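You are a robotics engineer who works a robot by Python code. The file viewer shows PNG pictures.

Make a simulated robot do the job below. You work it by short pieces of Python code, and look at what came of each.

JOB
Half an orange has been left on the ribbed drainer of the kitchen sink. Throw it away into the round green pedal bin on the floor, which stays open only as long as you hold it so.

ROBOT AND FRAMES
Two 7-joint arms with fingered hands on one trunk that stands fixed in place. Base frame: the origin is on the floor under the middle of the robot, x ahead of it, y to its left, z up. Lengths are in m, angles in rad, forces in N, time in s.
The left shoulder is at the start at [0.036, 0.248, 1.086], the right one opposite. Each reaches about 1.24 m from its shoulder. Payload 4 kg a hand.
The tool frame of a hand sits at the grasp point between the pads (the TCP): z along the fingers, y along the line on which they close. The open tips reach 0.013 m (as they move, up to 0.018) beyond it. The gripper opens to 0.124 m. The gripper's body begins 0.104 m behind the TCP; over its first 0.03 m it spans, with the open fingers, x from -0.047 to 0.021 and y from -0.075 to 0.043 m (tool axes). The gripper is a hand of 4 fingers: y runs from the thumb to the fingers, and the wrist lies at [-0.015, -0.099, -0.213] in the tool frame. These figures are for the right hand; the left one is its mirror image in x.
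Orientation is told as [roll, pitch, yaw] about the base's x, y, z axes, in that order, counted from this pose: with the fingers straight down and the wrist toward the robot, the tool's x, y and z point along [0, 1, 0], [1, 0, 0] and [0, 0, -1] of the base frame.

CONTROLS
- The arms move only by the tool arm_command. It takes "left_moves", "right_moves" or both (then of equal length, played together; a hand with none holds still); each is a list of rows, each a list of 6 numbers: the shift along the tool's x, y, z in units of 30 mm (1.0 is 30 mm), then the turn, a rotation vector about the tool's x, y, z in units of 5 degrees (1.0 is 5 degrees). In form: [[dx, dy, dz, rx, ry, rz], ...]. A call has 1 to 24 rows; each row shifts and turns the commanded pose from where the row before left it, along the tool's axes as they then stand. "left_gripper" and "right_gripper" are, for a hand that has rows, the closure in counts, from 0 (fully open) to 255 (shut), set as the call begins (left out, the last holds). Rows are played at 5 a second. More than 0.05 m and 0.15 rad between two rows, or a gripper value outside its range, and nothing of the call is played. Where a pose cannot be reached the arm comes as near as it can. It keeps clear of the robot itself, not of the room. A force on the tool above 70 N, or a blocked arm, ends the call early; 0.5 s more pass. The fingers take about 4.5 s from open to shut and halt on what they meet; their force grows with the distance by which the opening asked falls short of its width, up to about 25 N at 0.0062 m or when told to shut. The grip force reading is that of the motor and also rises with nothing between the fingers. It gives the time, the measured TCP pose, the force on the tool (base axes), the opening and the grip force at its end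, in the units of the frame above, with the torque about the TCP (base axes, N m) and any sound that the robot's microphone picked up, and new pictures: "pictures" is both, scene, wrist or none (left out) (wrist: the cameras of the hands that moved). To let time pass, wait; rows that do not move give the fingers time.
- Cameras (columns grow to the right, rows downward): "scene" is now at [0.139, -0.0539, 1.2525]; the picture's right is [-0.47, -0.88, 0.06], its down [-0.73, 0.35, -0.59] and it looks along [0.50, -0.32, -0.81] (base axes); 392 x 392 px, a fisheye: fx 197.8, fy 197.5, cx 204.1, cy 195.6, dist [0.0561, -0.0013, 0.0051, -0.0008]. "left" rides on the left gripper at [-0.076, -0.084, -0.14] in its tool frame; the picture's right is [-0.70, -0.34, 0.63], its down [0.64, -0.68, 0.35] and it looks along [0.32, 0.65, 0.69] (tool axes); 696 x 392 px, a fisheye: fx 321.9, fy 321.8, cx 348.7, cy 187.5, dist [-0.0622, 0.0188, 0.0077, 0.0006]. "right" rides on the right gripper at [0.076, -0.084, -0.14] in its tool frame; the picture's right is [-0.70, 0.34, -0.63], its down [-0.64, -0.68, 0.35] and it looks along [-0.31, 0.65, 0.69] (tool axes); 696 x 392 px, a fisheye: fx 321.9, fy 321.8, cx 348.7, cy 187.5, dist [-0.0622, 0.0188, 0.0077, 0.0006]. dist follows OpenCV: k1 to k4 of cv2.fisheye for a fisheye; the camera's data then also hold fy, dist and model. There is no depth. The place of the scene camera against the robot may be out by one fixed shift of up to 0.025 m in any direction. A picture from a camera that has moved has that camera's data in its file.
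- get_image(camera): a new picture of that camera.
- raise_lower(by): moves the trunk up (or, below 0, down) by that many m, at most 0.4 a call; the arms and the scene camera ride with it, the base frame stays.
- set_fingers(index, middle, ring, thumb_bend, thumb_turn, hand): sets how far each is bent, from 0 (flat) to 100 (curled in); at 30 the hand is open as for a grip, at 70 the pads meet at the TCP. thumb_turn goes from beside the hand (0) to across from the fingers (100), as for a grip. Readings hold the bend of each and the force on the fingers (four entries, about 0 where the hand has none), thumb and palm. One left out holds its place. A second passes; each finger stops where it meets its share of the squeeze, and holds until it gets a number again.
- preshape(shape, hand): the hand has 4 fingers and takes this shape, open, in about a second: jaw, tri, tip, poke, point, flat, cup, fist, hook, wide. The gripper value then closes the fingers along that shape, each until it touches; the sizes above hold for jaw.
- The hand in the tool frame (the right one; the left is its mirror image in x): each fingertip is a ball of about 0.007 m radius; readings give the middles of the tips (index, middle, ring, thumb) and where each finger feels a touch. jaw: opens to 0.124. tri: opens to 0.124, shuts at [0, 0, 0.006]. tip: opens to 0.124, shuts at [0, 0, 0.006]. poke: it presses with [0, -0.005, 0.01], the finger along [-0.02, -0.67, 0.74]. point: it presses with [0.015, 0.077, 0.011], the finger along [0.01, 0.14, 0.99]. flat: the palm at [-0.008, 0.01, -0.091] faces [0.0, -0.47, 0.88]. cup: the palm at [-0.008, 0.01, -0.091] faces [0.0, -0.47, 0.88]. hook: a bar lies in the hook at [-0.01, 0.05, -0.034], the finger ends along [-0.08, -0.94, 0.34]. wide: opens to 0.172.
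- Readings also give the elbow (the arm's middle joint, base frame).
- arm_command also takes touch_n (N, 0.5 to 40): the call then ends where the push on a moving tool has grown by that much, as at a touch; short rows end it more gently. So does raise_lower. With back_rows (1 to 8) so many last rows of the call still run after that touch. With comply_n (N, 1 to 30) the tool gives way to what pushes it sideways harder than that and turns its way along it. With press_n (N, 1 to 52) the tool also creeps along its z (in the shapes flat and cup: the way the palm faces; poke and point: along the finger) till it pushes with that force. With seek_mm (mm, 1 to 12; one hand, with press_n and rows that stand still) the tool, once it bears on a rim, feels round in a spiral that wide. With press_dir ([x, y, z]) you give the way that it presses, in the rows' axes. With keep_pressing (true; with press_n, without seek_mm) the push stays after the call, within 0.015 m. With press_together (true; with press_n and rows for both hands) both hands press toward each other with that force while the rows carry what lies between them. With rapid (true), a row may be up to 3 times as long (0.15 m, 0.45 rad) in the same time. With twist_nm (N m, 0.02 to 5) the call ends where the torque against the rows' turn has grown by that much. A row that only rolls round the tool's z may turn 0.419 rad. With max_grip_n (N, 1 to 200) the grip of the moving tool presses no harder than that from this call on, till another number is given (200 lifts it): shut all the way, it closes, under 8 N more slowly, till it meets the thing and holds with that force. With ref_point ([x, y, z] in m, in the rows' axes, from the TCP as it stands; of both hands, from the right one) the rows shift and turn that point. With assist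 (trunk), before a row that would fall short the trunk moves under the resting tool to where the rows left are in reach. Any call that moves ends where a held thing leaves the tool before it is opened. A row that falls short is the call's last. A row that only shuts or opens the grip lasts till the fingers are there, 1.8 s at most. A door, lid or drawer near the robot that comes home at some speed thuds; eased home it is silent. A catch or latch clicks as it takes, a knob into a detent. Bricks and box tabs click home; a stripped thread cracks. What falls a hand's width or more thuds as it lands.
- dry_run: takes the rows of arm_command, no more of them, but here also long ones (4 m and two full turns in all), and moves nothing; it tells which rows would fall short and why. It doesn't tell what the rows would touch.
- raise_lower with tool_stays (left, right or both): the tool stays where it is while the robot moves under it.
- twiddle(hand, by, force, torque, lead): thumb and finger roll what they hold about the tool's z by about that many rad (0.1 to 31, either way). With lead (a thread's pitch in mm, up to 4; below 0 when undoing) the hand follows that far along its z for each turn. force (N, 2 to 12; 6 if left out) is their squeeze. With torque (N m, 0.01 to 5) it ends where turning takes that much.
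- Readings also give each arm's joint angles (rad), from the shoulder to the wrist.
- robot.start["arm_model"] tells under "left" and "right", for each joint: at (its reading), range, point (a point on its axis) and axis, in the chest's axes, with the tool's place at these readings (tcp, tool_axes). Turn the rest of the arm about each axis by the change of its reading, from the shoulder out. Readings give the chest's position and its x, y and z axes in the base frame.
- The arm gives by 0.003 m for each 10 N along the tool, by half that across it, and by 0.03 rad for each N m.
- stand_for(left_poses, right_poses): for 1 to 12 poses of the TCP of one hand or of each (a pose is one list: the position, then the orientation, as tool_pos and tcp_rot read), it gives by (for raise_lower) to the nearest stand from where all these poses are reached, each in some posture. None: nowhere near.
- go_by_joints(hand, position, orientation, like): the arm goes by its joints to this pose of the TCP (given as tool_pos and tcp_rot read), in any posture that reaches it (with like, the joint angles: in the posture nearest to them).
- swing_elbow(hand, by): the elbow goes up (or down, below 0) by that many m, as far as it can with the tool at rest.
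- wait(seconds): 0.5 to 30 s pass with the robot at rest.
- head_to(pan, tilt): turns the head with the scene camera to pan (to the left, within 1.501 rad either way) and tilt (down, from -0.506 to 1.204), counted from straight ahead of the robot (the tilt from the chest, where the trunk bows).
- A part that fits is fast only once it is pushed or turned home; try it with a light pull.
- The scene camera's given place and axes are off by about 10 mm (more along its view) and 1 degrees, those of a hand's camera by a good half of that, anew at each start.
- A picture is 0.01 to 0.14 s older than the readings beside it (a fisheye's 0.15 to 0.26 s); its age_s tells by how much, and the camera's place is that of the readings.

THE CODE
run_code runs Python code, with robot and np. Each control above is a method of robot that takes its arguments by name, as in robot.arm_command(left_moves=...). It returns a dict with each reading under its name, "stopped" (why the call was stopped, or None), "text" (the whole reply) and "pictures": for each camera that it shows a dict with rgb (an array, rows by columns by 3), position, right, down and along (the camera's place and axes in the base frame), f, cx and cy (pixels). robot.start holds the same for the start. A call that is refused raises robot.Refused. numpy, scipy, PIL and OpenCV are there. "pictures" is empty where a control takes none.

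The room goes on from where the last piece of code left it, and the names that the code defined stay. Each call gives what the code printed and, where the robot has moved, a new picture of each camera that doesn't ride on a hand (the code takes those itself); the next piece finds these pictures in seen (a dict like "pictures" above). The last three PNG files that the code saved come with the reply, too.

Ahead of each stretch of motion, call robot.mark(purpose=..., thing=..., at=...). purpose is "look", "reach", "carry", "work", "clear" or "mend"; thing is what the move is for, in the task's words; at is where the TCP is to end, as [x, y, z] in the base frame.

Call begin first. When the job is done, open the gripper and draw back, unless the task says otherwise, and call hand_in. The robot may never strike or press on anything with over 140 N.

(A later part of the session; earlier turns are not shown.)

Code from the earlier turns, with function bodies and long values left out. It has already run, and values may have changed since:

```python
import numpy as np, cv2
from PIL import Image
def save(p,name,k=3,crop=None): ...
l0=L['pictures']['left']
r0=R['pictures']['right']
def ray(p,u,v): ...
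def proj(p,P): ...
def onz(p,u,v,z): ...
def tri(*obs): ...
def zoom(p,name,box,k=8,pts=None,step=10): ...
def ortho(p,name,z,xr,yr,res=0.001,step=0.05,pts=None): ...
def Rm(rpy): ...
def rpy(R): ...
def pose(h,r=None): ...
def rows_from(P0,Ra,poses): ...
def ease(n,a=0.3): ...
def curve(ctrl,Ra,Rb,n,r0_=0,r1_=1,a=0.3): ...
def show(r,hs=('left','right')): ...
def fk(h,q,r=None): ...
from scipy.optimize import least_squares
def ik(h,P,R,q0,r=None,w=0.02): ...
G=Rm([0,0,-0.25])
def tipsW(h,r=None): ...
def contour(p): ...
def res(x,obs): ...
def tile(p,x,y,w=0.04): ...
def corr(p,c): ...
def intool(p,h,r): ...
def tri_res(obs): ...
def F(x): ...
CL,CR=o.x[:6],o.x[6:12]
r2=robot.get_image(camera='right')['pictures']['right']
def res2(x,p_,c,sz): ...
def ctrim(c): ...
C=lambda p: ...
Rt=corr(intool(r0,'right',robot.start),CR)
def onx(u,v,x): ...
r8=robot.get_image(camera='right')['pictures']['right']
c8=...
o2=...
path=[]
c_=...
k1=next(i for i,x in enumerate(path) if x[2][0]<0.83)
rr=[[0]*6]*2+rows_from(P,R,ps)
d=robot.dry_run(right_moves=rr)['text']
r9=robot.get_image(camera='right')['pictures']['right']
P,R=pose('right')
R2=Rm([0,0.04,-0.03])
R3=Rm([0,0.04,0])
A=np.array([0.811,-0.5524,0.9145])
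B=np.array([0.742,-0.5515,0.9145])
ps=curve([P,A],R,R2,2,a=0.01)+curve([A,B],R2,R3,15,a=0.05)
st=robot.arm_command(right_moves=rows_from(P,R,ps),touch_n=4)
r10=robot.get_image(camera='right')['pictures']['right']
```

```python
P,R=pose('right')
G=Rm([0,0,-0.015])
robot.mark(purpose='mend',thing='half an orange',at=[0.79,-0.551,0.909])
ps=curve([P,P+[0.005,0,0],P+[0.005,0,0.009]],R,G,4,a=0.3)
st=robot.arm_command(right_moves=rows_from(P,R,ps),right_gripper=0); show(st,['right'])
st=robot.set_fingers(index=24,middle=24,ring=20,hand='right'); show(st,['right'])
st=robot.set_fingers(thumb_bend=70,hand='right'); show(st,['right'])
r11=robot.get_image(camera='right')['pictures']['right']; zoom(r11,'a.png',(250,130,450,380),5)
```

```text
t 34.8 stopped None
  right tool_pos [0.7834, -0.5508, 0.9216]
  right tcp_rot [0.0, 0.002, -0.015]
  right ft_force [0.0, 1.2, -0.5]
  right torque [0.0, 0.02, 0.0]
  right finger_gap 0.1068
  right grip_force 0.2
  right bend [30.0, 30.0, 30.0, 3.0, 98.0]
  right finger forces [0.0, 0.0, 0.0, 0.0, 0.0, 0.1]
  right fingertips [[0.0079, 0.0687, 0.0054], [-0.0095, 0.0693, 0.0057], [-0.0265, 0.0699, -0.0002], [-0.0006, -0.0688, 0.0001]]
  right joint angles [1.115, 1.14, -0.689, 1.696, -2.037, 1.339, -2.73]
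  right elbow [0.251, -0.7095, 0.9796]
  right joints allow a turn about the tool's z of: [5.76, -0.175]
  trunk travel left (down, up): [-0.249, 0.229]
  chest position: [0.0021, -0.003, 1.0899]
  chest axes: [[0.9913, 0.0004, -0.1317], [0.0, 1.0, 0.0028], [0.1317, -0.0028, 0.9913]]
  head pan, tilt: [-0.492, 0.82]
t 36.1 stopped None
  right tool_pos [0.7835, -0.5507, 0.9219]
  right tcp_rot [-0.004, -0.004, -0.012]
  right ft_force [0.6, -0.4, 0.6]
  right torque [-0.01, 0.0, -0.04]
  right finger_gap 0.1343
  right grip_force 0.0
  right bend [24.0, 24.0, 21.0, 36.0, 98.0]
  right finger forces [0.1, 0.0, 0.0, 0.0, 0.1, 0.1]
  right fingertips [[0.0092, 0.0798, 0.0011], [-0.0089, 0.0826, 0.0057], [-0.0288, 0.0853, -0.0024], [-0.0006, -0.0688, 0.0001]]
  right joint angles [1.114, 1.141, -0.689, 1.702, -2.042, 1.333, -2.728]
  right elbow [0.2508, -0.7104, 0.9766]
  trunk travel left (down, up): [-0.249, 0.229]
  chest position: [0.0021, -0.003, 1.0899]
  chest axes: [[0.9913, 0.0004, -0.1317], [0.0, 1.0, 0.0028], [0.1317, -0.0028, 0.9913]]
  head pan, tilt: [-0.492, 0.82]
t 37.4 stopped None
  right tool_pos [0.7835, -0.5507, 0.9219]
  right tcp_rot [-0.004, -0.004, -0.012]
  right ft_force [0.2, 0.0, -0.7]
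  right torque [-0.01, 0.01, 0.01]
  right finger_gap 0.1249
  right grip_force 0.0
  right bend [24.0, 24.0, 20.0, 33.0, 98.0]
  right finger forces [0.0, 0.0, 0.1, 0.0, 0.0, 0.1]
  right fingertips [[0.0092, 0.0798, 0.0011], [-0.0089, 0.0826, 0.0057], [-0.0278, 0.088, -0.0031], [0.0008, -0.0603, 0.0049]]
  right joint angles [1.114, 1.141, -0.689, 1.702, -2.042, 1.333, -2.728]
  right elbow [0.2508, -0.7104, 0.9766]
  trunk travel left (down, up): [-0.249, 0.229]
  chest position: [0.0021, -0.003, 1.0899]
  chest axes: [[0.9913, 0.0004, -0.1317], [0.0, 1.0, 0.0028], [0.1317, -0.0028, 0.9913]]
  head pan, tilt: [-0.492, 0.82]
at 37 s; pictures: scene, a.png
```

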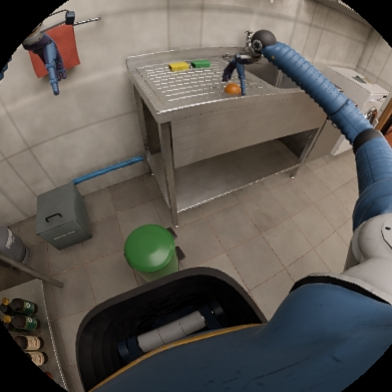

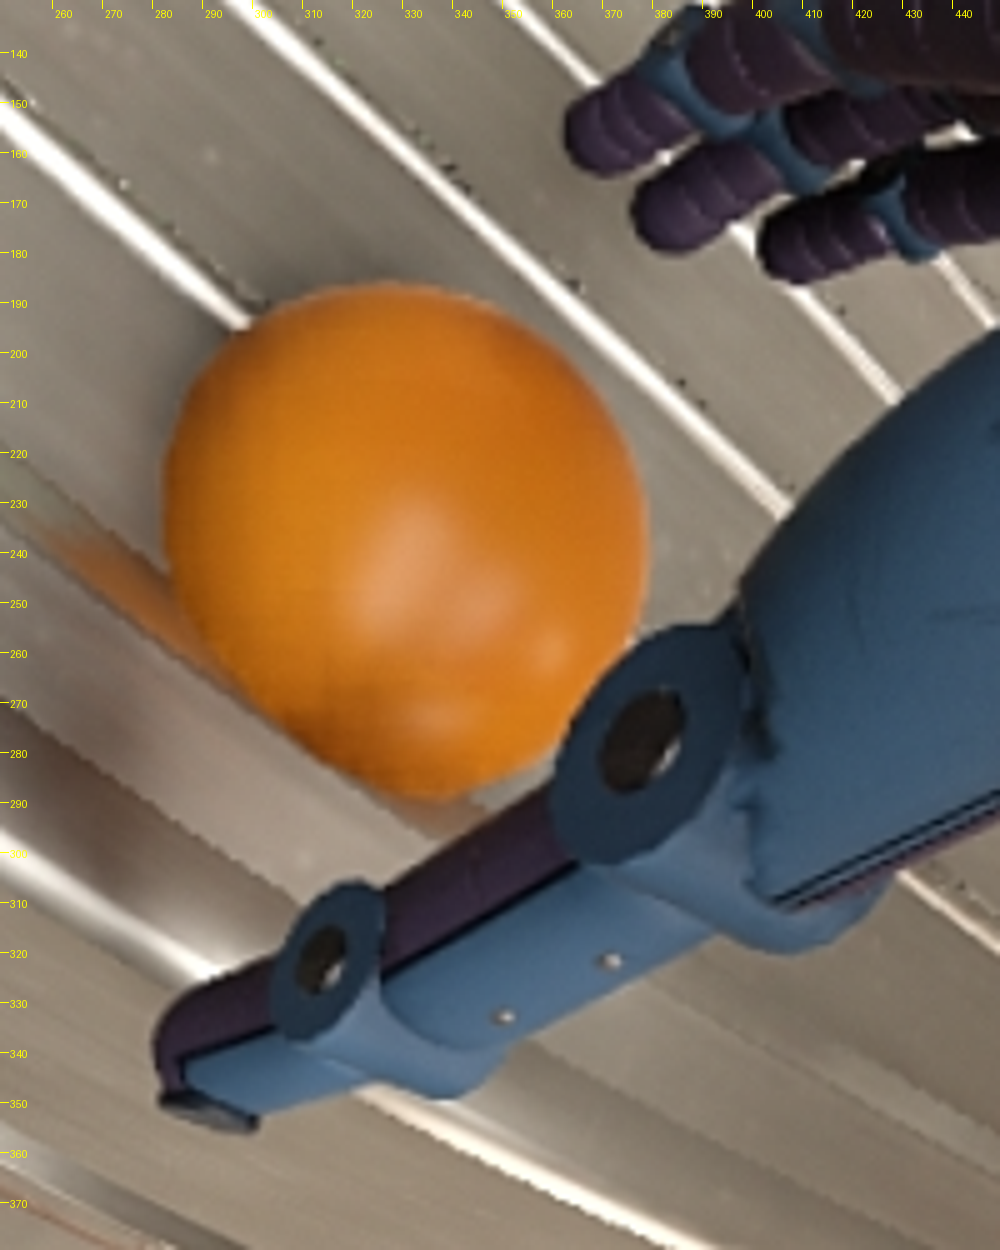

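```python
ims=[]; last=None
for i in range(8):
    st=robot.wait(seconds=0.6); print(st['time_s'],st['right_bend'],st['right_fingertips'][3],st['right_finger_gap'],st['right_finger forces'],st.get('right_touch'))
    r12=robot.get_image(camera='right')['pictures']['right']; ims.append(cv2.resize(r12['rgb'][130:380,250:450],None,fx=2,fy=2,interpolation=cv2.INTER_CUBIC))
    if st['right_fingertips'][3]==last or st['right_finger forces'][4]>2 or st['right_bend'][3]>=69: break
    last=st['right_fingertips'][3]
while len(ims)%4: ims.append(ims[0]*0)
Image.fromarray(np.vstack([np.hstack(ims[i:i+4]) for i in range(0,len(ims),4)])).save('m.png')
```

```text
38.0 [24.0, 24.0, 20.0, 41.0, 98.0] [0.0021, -0.0553, 0.0064] 0.1214 [0.0, 0.1, 0.0, 0.0, 0.0, 0.0] None
38.6 [24.0, 24.0, 20.0, 41.0, 98.0] [0.0017, -0.0514, 0.0074] 0.1178 [0.1, 0.1, 0.1, 0.0, 0.1, 0.1] None
39.2 [24.0, 24.0, 20.0, 41.0, 98.0] [0.0019, -0.0494, 0.0069] 0.1143 [0.0, 0.0, 0.1, 0.0, 0.0, 0.1] None
39.8 [24.0, 24.0, 20.0, 41.0, 98.0] [0.0033, -0.045, 0.0084] 0.1106 [0.1, 0.0, 0.1, 0.0, 0.0, 0.0] None
40.4 [24.0, 24.0, 20.0, 41.0, 98.0] [0.0021, -0.0423, 0.0089] 0.1071 [0.0, 0.0, 0.1, 0.0, 0.0, 0.0] None
41.0 [24.0, 24.0, 20.0, 41.0, 98.0] [0.0038, -0.0379, 0.0096] 0.1035 [0.1, 0.1, 0.0, 0.1, 0.1, 0.1] None
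41.6 [24.0, 24.0, 20.0, 41.0, 98.0] [0.0039, -0.0341, 0.0104] 0.0997 [0.0, 0.1, 0.0, 0.0, 0.0, 0.1] None
42.2 [24.0, 24.0, 20.0, 41.0, 98.0] [0.0041, -0.0302, 0.0093] 0.0956 [0.0, 0.1, 0.0, 0.0, 0.1, 0.1] None
at 42 s; pictures: scene, m.png
```

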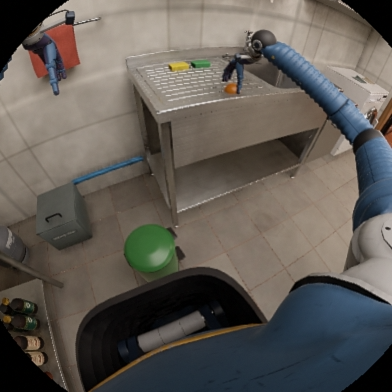

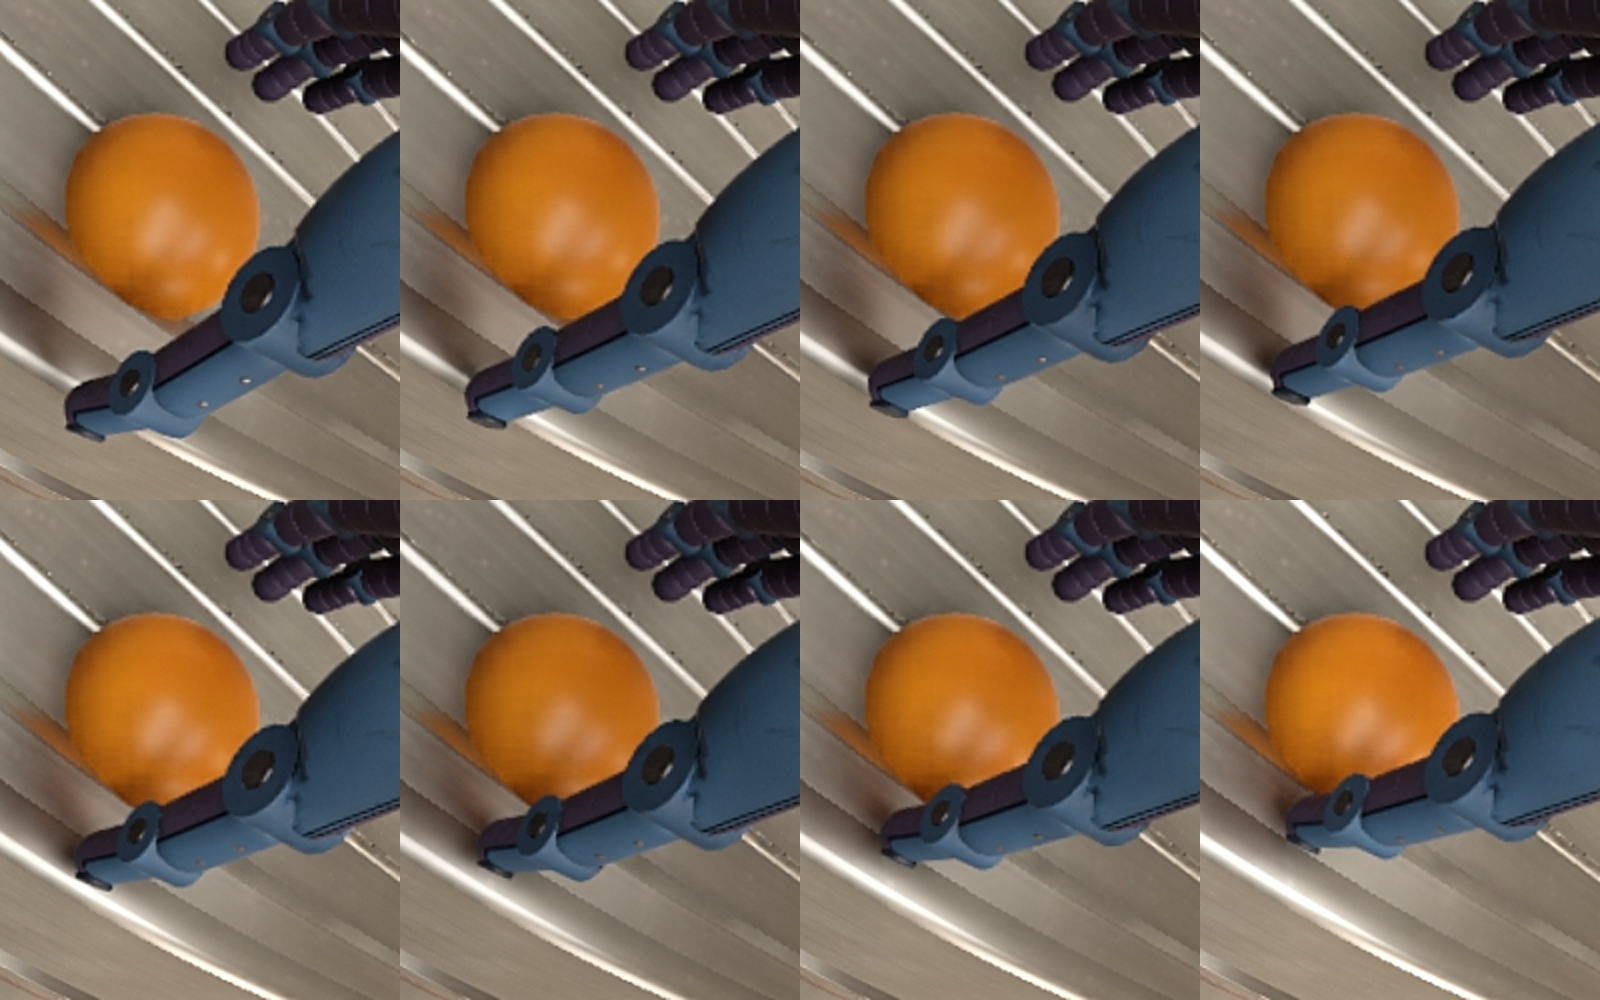

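```python
ims=[]; last=None
for i in range(8):
    st=robot.wait(seconds=0.6); print(st['time_s'],st['right_bend'],st['right_fingertips'][3],st['right_finger_gap'],st['right_finger forces'],st.get('right_touch'))
    r12=robot.get_image(camera='right')['pictures']['right']; ims.append(cv2.resize(r12['rgb'][130:380,250:450],None,fx=2,fy=2,interpolation=cv2.INTER_CUBIC))
    if st['right_fingertips'][3]==last or st['right_finger forces'][4]>2 or st['right_fingertips'][3][1]>-0.006: break
    last=st['right_fingertips'][3]
while len(ims)%4: ims.append(ims[0]*0)
Image.fromarray(np.vstack([np.hstack(ims[i:i+4]) for i in range(0,len(ims),4)])).save('m.png')
zoom(r12,'a.png',(260,130,440,330),6,pts=proj(Rt,st['right_fingertips']))
```

```text
42.8 [24.0, 24.0, 20.0, 41.0, 98.0] [0.0042, -0.0256, 0.0111] 0.0909 [0.0, 0.0, 0.1, 0.0, 0.1, 0.0] None
43.4 [24.0, 24.0, 20.0, 33.0, 98.0] [0.0057, -0.022, 0.011] 0.0877 [0.0, 0.1, 0.0, 0.1, 0.0, 0.1] None
44.0 [24.0, 24.0, 20.0, 32.0, 98.0] [0.0051, -0.0202, 0.0112] 0.0853 [0.1, 0.1, 0.1, 0.0, 0.4, 0.0] None
44.7 [24.0, 24.0, 20.0, 32.0, 98.0] [0.0062, -0.0169, 0.0107] 0.0821 [0.0, 0.0, 0.1, 0.0, 0.3, 0.0] None
45.3 [24.0, 24.0, 20.0, 32.0, 98.0] [0.0062, -0.0136, 0.0112] 0.0793 [0.0, 0.0, 0.0, 0.1, 0.2, 0.0] None
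46.0 [24.0, 24.0, 20.0, 41.0, 98.0] [0.0067, -0.0105, 0.0107] 0.0757 [0.1, 0.0, 0.0, 0.0, 0.2, 0.1] None
46.6 [24.0, 24.0, 20.0, 33.0, 98.0] [0.0071, -0.0068, 0.0101] 0.0726 [0.0, 0.0, 0.0, 0.0, 0.2, 0.1] None
47.3 [24.0, 24.0, 20.0, 41.0, 98.0] [0.0085, -0.0029, 0.0092] 0.0687 [0.1, 0.0, 0.1, 0.0, 0.2, 0.0] None
at 47 s; pictures: scene, m.png, a.png
```

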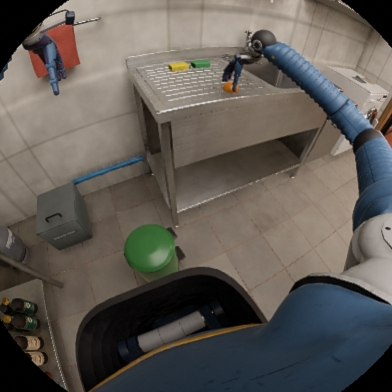

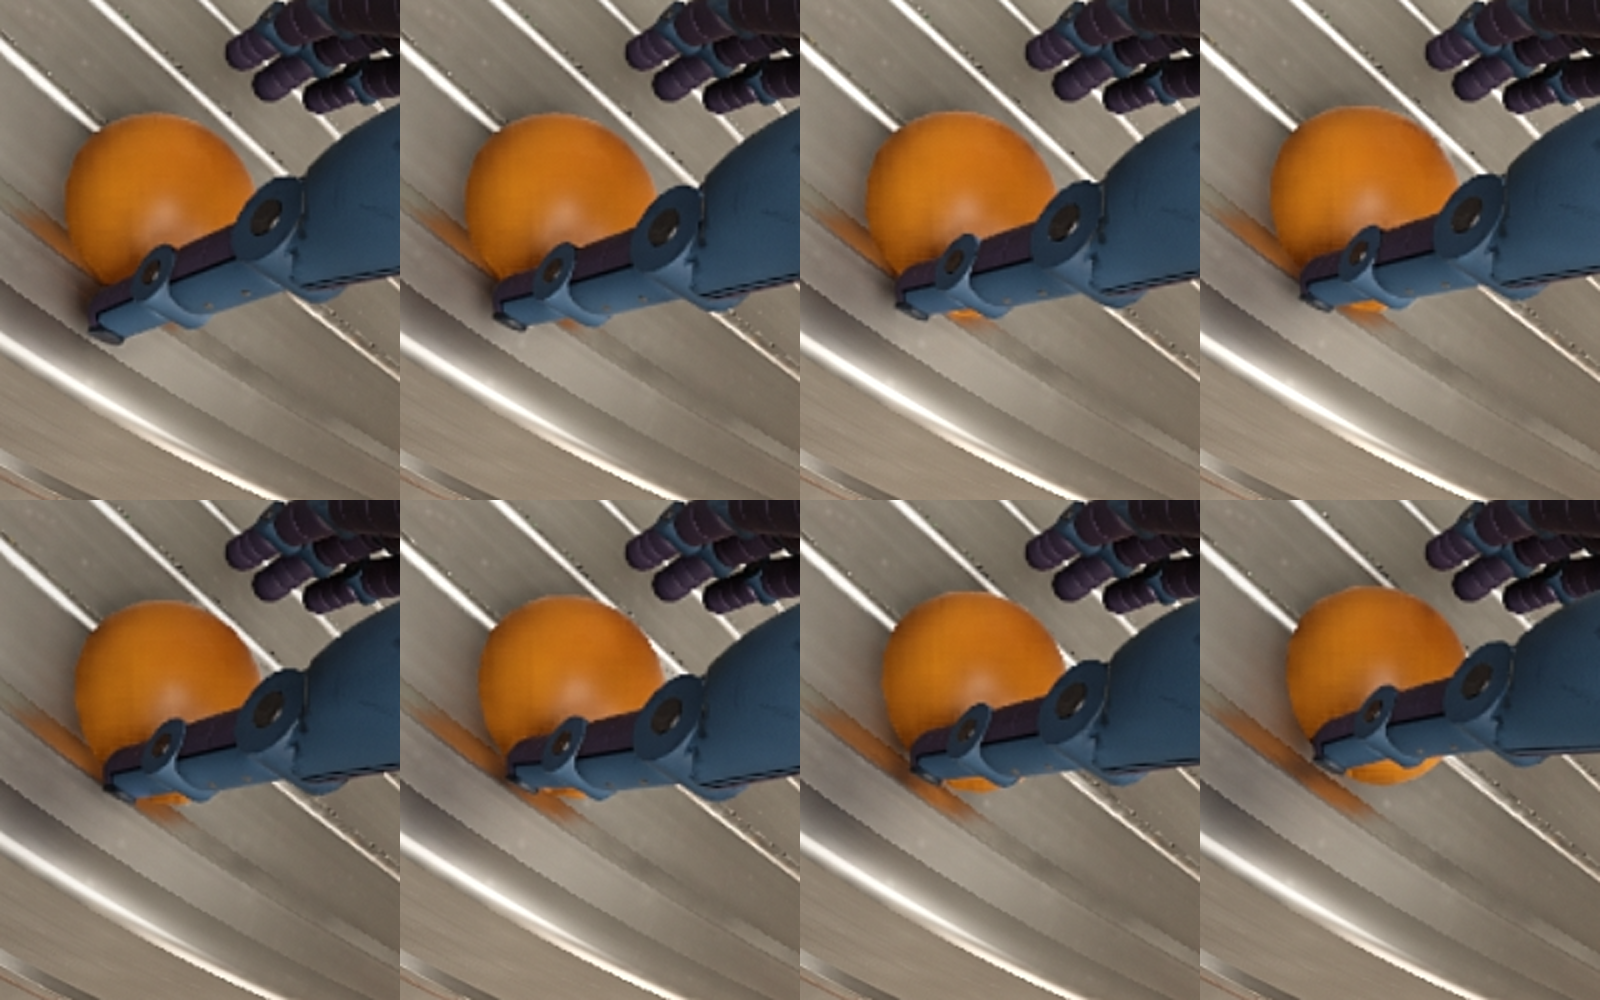

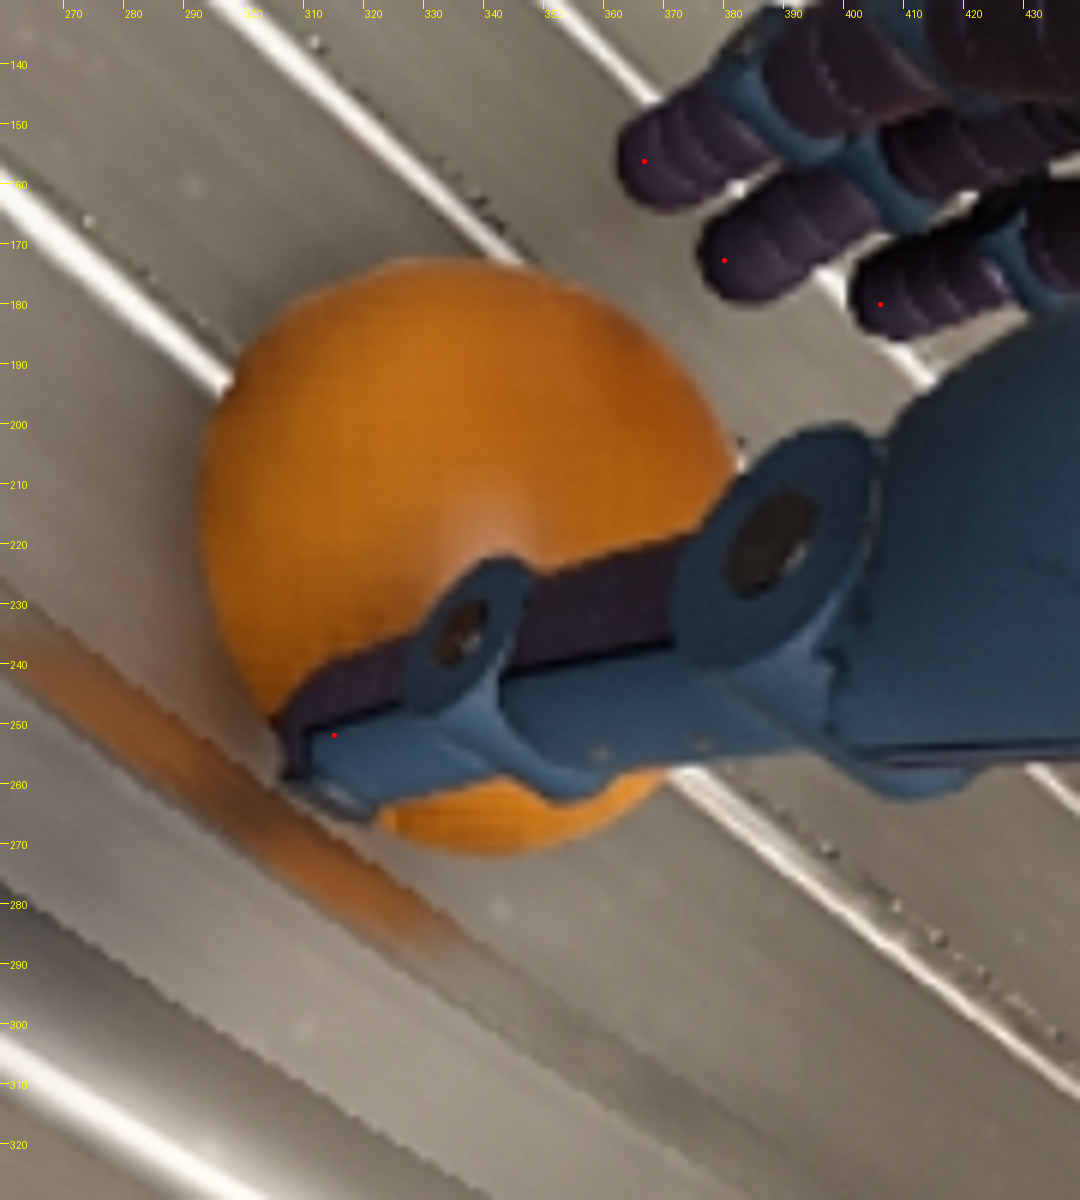

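```python
g_=robot.get_image(camera='right'); print(g_['text'],g_['taken'])
r13=g_['pictures']['right']; zoom(r13,'a.png',(260,130,440,330),6,pts=proj(Rt,st['right_fingertips']))
print(robot.dry_run(right_moves=[[0]*6])['text']); print(tipsW('right').round(4))
```

```text
taken 
every row is in reach
right fingertips at the last pose, as now bent (base frame): [[0.864, -0.543, 0.921], [0.866, -0.561, 0.917], [0.872, -0.58, 0.925], [0.781, -0.543, 0.912]]
[[ 0.8633 -0.5424  0.9211]
 [ 0.8659 -0.5605  0.9166]
 [ 0.871  -0.5794  0.9255]
 [ 0.7806 -0.5421  0.9127]]
at 47 s; pictures: scene, a.png
```

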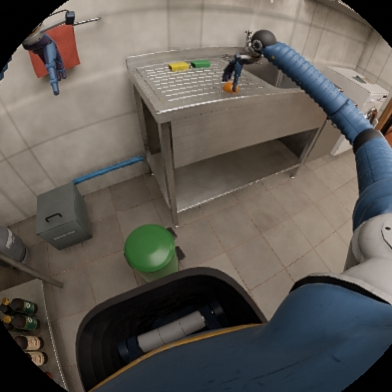

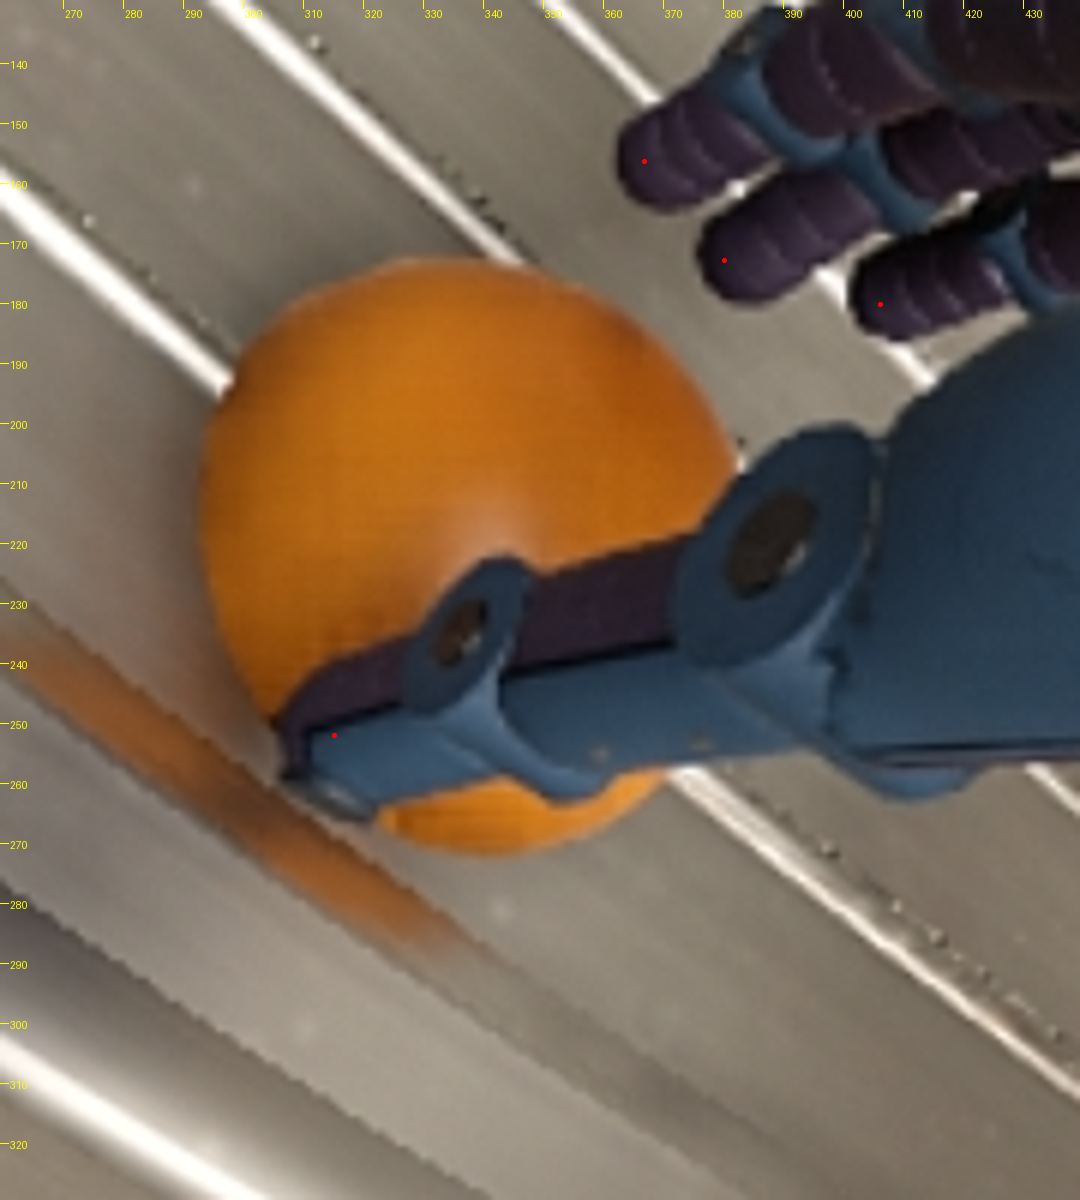

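```python
c13=np.array([(335,172),(320,174.5),(307,182),(298,193),(293,205),(292.5,220),(296,237),(304,250),(350,174),(364,181),(375,192),(382,205),(340,272),(355,269),(367,261),(326,269.5)])
o2=least_squares(lambda y:res(np.array([y[0],y[1],0.895,y[2],y[3]]),[(C(r13),c13)]),[0.82,-0.552,0.034,0.033],x_scale=0.001); print(o2.x.round(4),o2.fun.std().round(2))
oc=o2.x[:2]
P,R=pose('right')
G2=Rm([-0.17,0.085,-0.012])
tp=np.array([[0.0092,0.0798,0.0011],[-0.0089,0.0826,0.0057],[0.0095,0.003,0.009]])
w=tp@G2.T; print(w.round(4))
mid=(w[2]+(w[0]+w[1])/2)/2
Q=np.array([0.785-w[2][0], oc[1]-mid[1], 0.9025-w[:,2].min()]); print(Q,(Q+w).round(4))
ps=curve([P,Q],R,G2,4,a=0.2)
rr=rows_from(P,R,ps)
d=robot.dry_run(right_moves=rr)['text']; print(d)
assert d.startswith('every')
st=robot.arm_command(right_moves=rr); show(st,['right'])
st=robot.wait(seconds=0.8); show(st,['right'])
print(tipsW('right').round(4),st.get('right_mean force'))
r14=robot.get_image(camera='right')['pictures']['right']; zoom(r14,'a.png',(260,120,440,320),6,pts=proj(Rt,st['right_fingertips']))
```

```text
[ 0.818  -0.5532  0.0347  0.0344] 0.45
[[ 0.0794  0.0079 -0.0094]
 [ 0.0818 -0.0107 -0.0111]
 [ 0.0022  0.0078 -0.0107]]
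[ 0.78280641 -0.55640675  0.91360981] [[ 0.8622 -0.5485  0.9042]
 [ 0.8646 -0.5671  0.9025]
 [ 0.785  -0.5486  0.9029]]
every row is in reach
right fingertips at the last pose, as now bent (base frame): [[0.863, -0.549, 0.904], [0.865, -0.568, 0.903], [0.872, -0.585, 0.913], [0.78, -0.55, 0.903]]
t 48.7 stopped None
  right tool_pos [0.7827, -0.5565, 0.9146]
  right tcp_rot [-0.167, 0.086, -0.012]
  right ft_force [-0.3, 0.0, 1.0]
  right torque [0.01, -0.05, 0.0]
  right finger_gap 0.0639
  right grip_force 1.1
  right bend [24.0, 24.0, 20.0, 90.0, 98.0]
  right finger forces [0.3, 0.1, 0.0, 0.0, 1.2, 0.0]
  right fingertips [[0.009, 0.0812, 0.0015], [-0.0089, 0.0826, 0.0057], [-0.0278, 0.088, -0.0031], [0.0089, 0.0021, 0.0092]]
  right joint angles [1.182, 1.098, -0.764, 1.684, -2.143, 1.47, -2.786]
  right elbow [0.2749, -0.6988, 0.9817]
  right_touch: [[0.0087, 0.0746, 0.0029], -, -, [0.0083, 0.008, 0.0108]]
  right joints allow a turn about the tool's z of: [5.76, -0.175]
  trunk travel left (down, up): [-0.249, 0.229]
  chest position: [0.0021, -0.0027, 1.0899]
  chest axes: [[0.9913, 0.0002, -0.1317], [0.0001, 1.0, 0.0026], [0.1317, -0.0026, 0.9913]]
  head pan, tilt: [-0.492, 0.82]
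t 49.5 stopped None
  right tool_pos [0.7822, -0.5563, 0.9146]
  right tcp_rot [-0.167, 0.086, -0.013]
  right ft_force [0.7, -0.4, 0.8]
  right torque [-0.02, 0.0, -0.01]
  right finger_gap 0.0627
  right grip_force 1.5
  right bend [24.0, 24.0, 20.0, 88.0, 98.0]
  right finger forces [1.4, 0.0, 0.0, 0.1, 1.4, 0.0]
  right fingertips [[0.0085, 0.0804, 0.0012], [-0.0089, 0.0826, 0.0057], [-0.0278, 0.088, -0.0031], [0.0088, 0.0031, 0.0088]]
  right joint angles [1.18, 1.098, -0.764, 1.686, -2.143, 1.47, -2.784]
  right elbow [0.2734, -0.7012, 0.982]
  right_touch: [[0.0085, 0.0748, 0.0027], -, -, [0.0069, 0.0092, 0.0105]]
  trunk travel left (down, up): [-0.249, 0.229]
  chest position: [0.0022, -0.0028, 1.0899]
  chest axes: [[0.9913, 0.0004, -0.1318], [0.0, 1.0, 0.0027], [0.1318, -0.0026, 0.9913]]
  head pan, tilt: [-0.492, 0.82]
[[ 0.8622 -0.5492  0.9051]
 [ 0.864  -0.5671  0.9034]
 [ 0.8702 -0.5843  0.9147]
 [ 0.7845 -0.5491  0.9042]] [0.03, -0.17, 0.79]
at 49 s; pictures: scene, a.png
```

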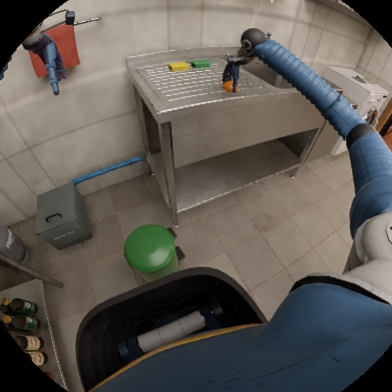

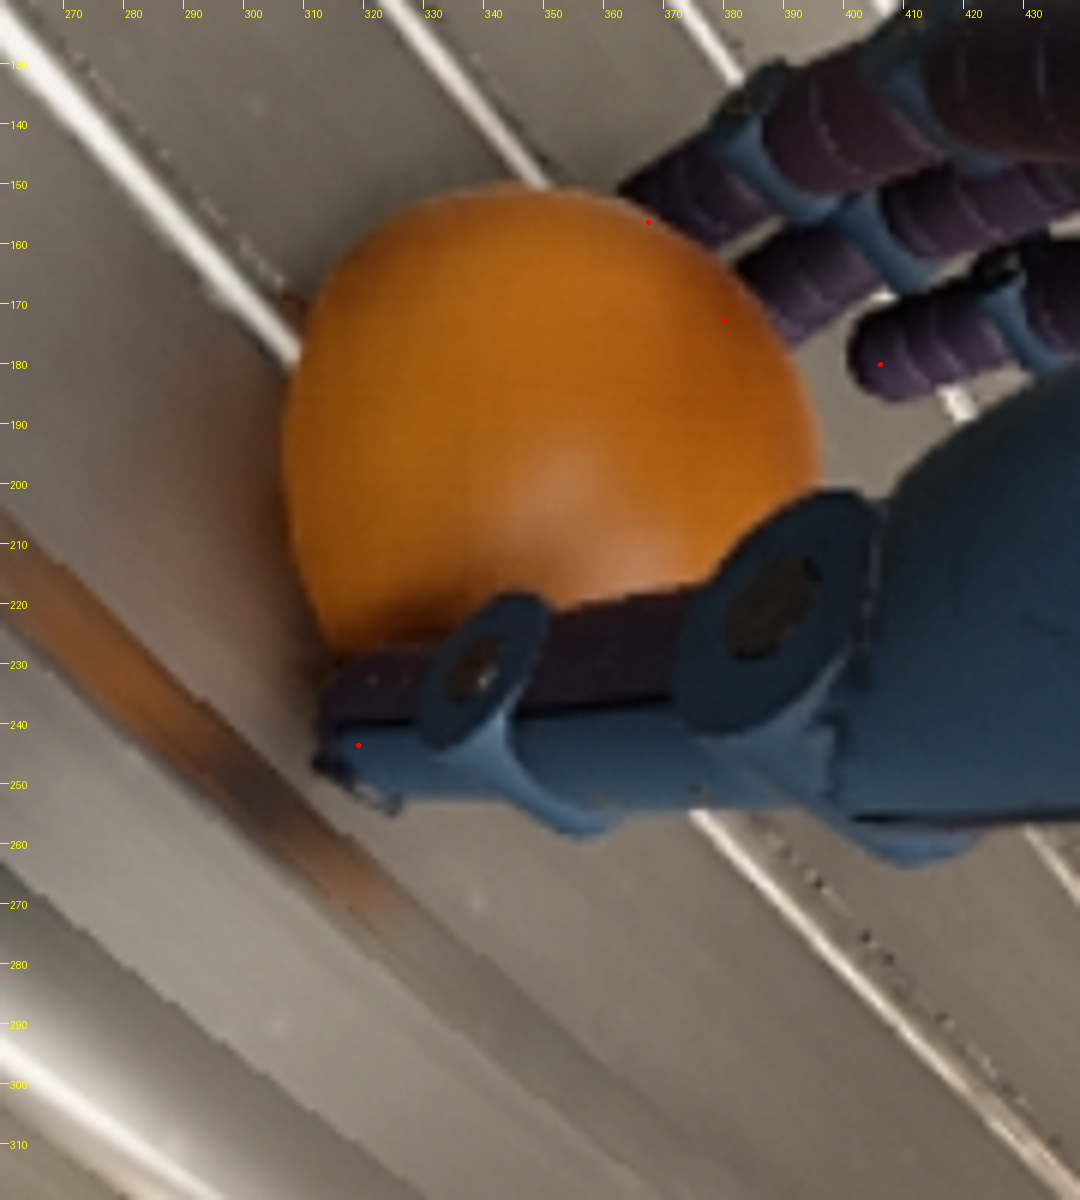

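```python
P,R=pose('right')
st=robot.arm_command(right_moves=rows_from(P,R,[(P+[0,0,-0.0013],R)]))
st=robot.set_fingers(index=34,middle=34,hand='right'); show(st,['right'])
st=robot.wait(seconds=0.8); show(st,['right'])
print(tipsW('right').round(4),st.get('right_mean force'))
r14=robot.get_image(camera='right')['pictures']['right']; zoom(r14,'a.png',(260,120,440,320),6,pts=proj(Rt,st['right_fingertips']))
```

```text
t 51.1 stopped None
  right tool_pos [0.7828, -0.5569, 0.915]
  right tcp_rot [-0.167, 0.081, -0.011]
  right ft_force [1.0, -0.6, 3.5]
  right torque [-0.03, -0.24, 0.0]
  right finger_gap 0.0615
  right grip_force 6.5
  right bend [26.0, 27.0, 20.0, 84.0, 98.0]
  right finger forces [1.2, 5.9, 0.0, 0.0, 4.1, 0.0]
  right fingertips [[0.0103, 0.0759, 0.0028], [-0.0071, 0.0749, 0.0057], [-0.0278, 0.088, -0.0031], [0.0079, 0.0002, 0.0087]]
  right joint angles [1.178, 1.1, -0.763, 1.688, -2.147, 1.463, -2.782]
  right elbow [0.2734, -0.7012, 0.982]
  right_touch: [[0.0085, 0.071, 0.0055], [-0.006, 0.0738, 0.0111], -, [0.008, 0.0062, 0.0097]]
  trunk travel left (down, up): [-0.249, 0.229]
  chest position: [0.0027, -0.0035, 1.089]
  chest axes: [[0.9913, 0.0003, -0.1316], [0.0, 1.0, 0.0025], [0.1316, -0.0025, 0.9913]]
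  head pan, tilt: [-0.492, 0.82]
t 51.9 stopped None
  right tool_pos [0.7827, -0.5569, 0.9149]
  right tcp_rot [-0.167, 0.081, -0.011]
  right ft_force [0.9, -0.9, 3.8]
  right torque [-0.04, -0.27, -0.04]
  right finger_gap 0.0614
  right grip_force 5.4
  right bend [26.0, 27.0, 20.0, 84.0, 98.0]
  right finger forces [1.1, 6.0, 0.0, 0.0, 4.3, 0.1]
  right fingertips [[0.0103, 0.0759, 0.0028], [-0.0071, 0.0749, 0.0057], [-0.0278, 0.088, -0.0031], [0.0079, 0.0002, 0.0087]]
  right joint angles [1.178, 1.101, -0.763, 1.688, -2.147, 1.463, -2.782]
  right elbow [0.2736, -0.6998, 0.9817]
  right_touch: [[0.0087, 0.0707, 0.0054], [-0.0058, 0.0741, 0.0112], -, [0.0083, 0.0055, 0.01]]
  trunk travel left (down, up): [-0.249, 0.229]
  chest position: [0.0027, -0.0034, 1.089]
  chest axes: [[0.9913, 0.0003, -0.1316], [0.0, 1.0, 0.0025], [0.1316, -0.0025, 0.9913]]
  head pan, tilt: [-0.492, 0.82]
[[ 0.8581 -0.548   0.9043]
 [ 0.8569 -0.5657  0.9044]
 [ 0.8707 -0.5848  0.9154]
 [ 0.7822 -0.5505  0.905 ]] [1.4, -0.52, 3.56]
at 52 s; pictures: scene, a.png
```

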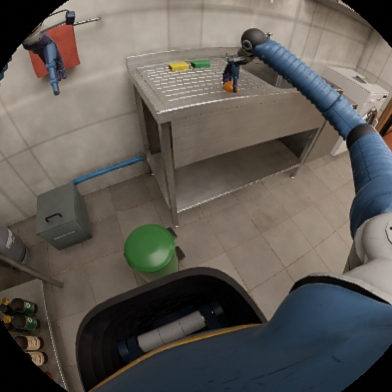

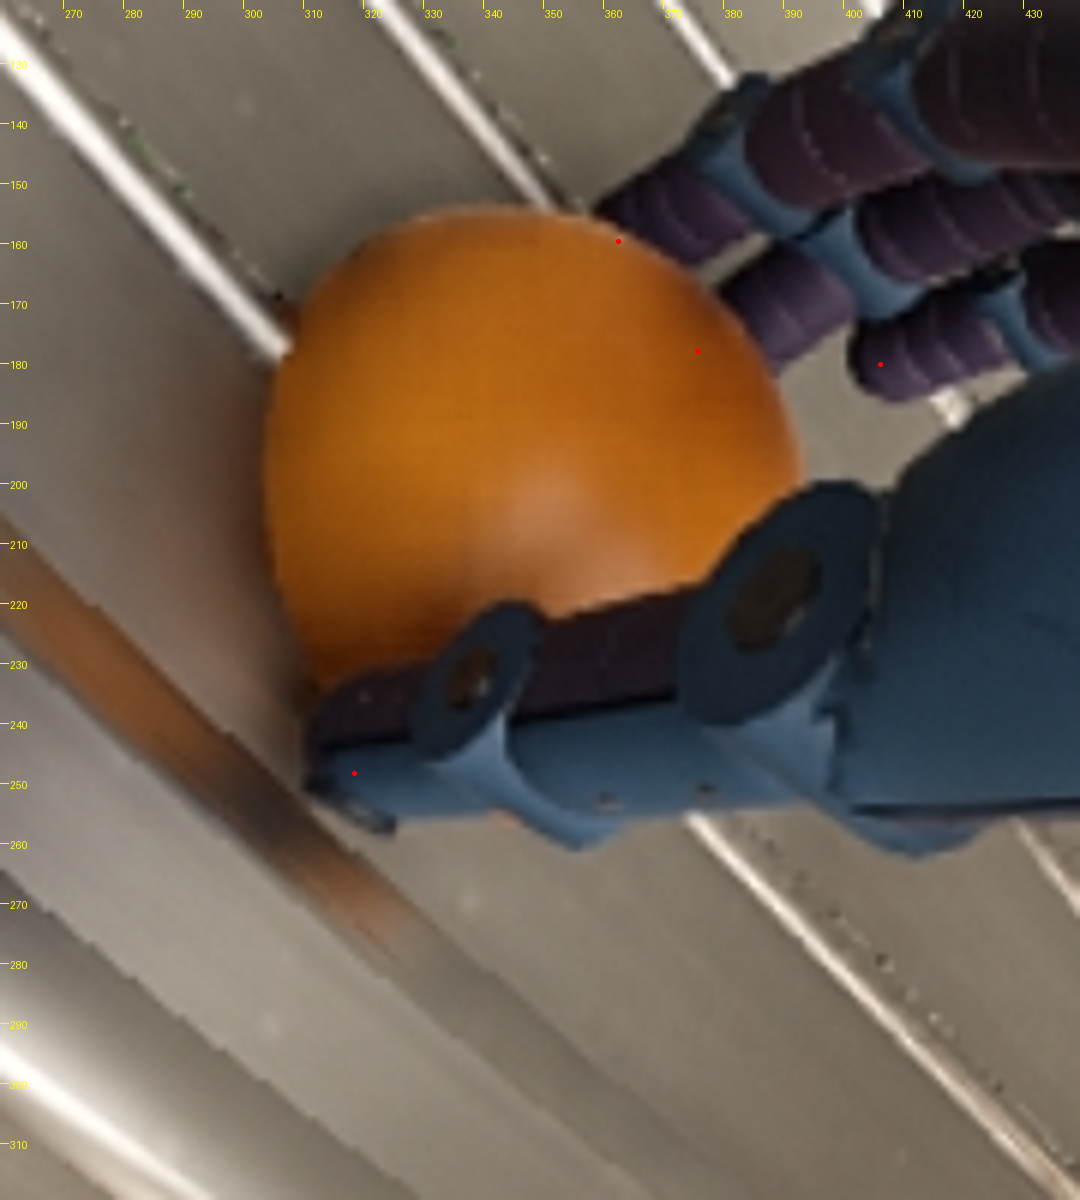

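```python
P,R=pose('right')
ps=[(P+[0,0,z],R) for z in np.cumsum([0.0004,0.0006,0.0008,0.001,0.0012,0.0015,0.002,0.0025,0.003,0.003,0.002])]
robot.mark(purpose='carry',thing='half an orange',at=[0.55,-0.05,0.35])
st=robot.arm_command(right_moves=rows_from(P,R,ps)+[[0]*6]*3); show(st,['right']); print(st.get('right_mean force'))
r15=robot.get_image(camera='right')['pictures']['right']; zoom(r15,'a.png',(260,120,440,320),6,pts=proj(Rt,st['right_fingertips']))
```

```text
t 54.8 stopped None
  right tool_pos [0.7824, -0.557, 0.9308]
  right tcp_rot [-0.165, 0.086, -0.011]
  right ft_force [0.3, 0.0, 0.4]
  right torque [0.01, -0.02, 0.01]
  right finger_gap 0.054
  right grip_force 2.8
  right bend [28.0, 32.0, 20.0, 85.0, 98.0]
  right finger forces [0.0, 1.9, 0.1, 0.0, 1.6, 0.0]
  right fingertips [[0.0099, 0.0722, 0.0039], [-0.0057, 0.0664, 0.0085], [-0.0278, 0.088, -0.0031], [0.0076, 0.0034, 0.0091]]
  right joint angles [1.206, 1.093, -0.761, 1.679, -2.136, 1.494, -2.793]
  right elbow [0.2796, -0.6977, 0.9882]
  right_touch: [-, [-0.0041, 0.0626, 0.0115], -, [0.008, 0.0083, 0.0119]]
  right joints allow a turn about the tool's z of: [5.76, -0.175]
  trunk travel left (down, up): [-0.249, 0.229]
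  chest position: [0.003, -0.0036, 1.089]
  chest axes: [[0.9913, 0.0003, -0.1319], [0.0, 1.0, 0.0027], [0.1319, -0.0026, 0.9913]]
  head pan, tilt: [-0.492, 0.82]
[0.26, -0.35, 0.2]
at 55 s; pictures: scene, a.png
```

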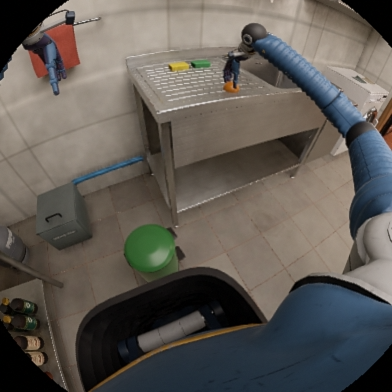

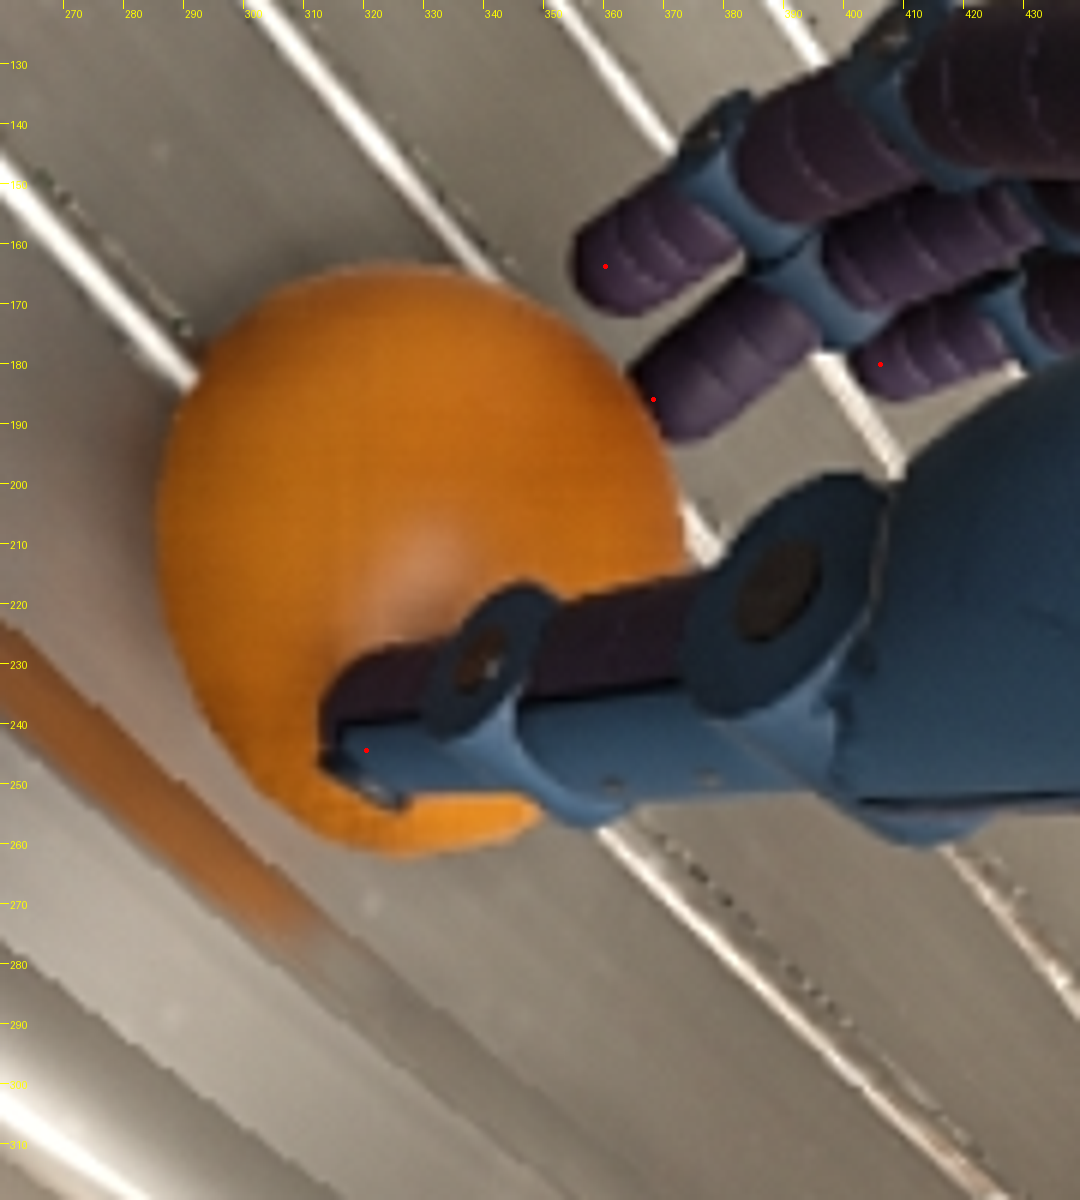

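```python
c15=np.array([(326,163),(310,166),(298,174),(290,186),(286,200),(285.5,213),(289,230),(296,244),(305,254),(316,260.5),(326,262),(340,260),(349,255),(342,166),(355,174),(365,184),(372,201)])
o2=least_squares(lambda y:res(np.array([y[0],y[1],0.895,y[2],y[3]]),[(C(r15),c15)]),[0.82,-0.552,0.034,0.033],x_scale=0.001); print(o2.x.round(4),o2.fun.std().round(2))
o3=least_squares(res2,[0.82,-0.552,0.897,0.01,0.01],args=(C(r15),c15,np.array([.0352,.0352,.034])),x_scale=[.001]*3+[.03]*2); print(o3.x.round(4),o3.fun.std())
c14=np.array([(341,153.5),(327,156),(315,164),(307,177),(303.7,192),(304,207),(308,224),(311,233),(358,155.5),(372,163),(382,173),(389,183),(393,196)])
o2=least_squares(lambda y:res(np.array([y[0],y[1],0.895,y[2],y[3]]),[(C(r14),c14)]),[0.82,-0.552,0.034,0.033],x_scale=0.001); print('before',o2.x.round(4),o2.fun.std().round(2))
print(tipsW('right').round(4))
st=robot.wait(seconds=1.0); show(st,['right']); print(st.get('right_mean force'))
zoom(robot.get_image(camera='scene')['pictures']['scene'],'c.png',(205,55,255,105),16)
r16=robot.get_image(camera='right')['pictures']['right']; save(r16,'r.png',2)
```

```text
[ 0.8225 -0.5587  0.0353  0.033 ] 0.34
[ 0.8222 -0.5582  0.8949  0.04    0.    ] 0.2737477782543089
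before [ 0.8249 -0.5582  0.0357  0.032 ] 0.28
[[ 0.854  -0.5487  0.9191]
 [ 0.8478 -0.5647  0.9177]
 [ 0.8704 -0.5849  0.9308]
 [ 0.785  -0.551   0.9203]]
t 55.8 stopped None
  right tool_pos [0.7824, -0.557, 0.9308]
  right tcp_rot [-0.167, 0.086, -0.013]
  right ft_force [-0.3, 0.0, 0.5]
  right torque [-0.02, -0.07, -0.01]
  right finger_gap 0.054
  right grip_force 2.3
  right bend [28.0, 32.0, 20.0, 85.0, 98.0]
  right finger forces [0.0, 1.9, 0.0, 0.0, 1.5, 0.1]
  right fingertips [[0.0099, 0.0722, 0.0039], [-0.0057, 0.0664, 0.0085], [-0.0278, 0.088, -0.0031], [0.0076, 0.0034, 0.0091]]
  right joint angles [1.206, 1.093, -0.761, 1.679, -2.136, 1.494, -2.793]
  right elbow [0.2796, -0.6977, 0.9882]
  right_touch: [-, [-0.0034, 0.062, 0.0117], -, [0.0083, 0.0077, 0.012]]
  trunk travel left (down, up): [-0.249, 0.229]
  chest position: [0.003, -0.0036, 1.089]
  chest axes: [[0.9913, 0.0004, -0.1318], [0.0, 1.0, 0.0027], [0.1319, -0.0026, 0.9913]]
  head pan, tilt: [-0.492, 0.82]
[0.45, -0.17, 0.61]
at 56 s; pictures: scene, c.png, r.png
```

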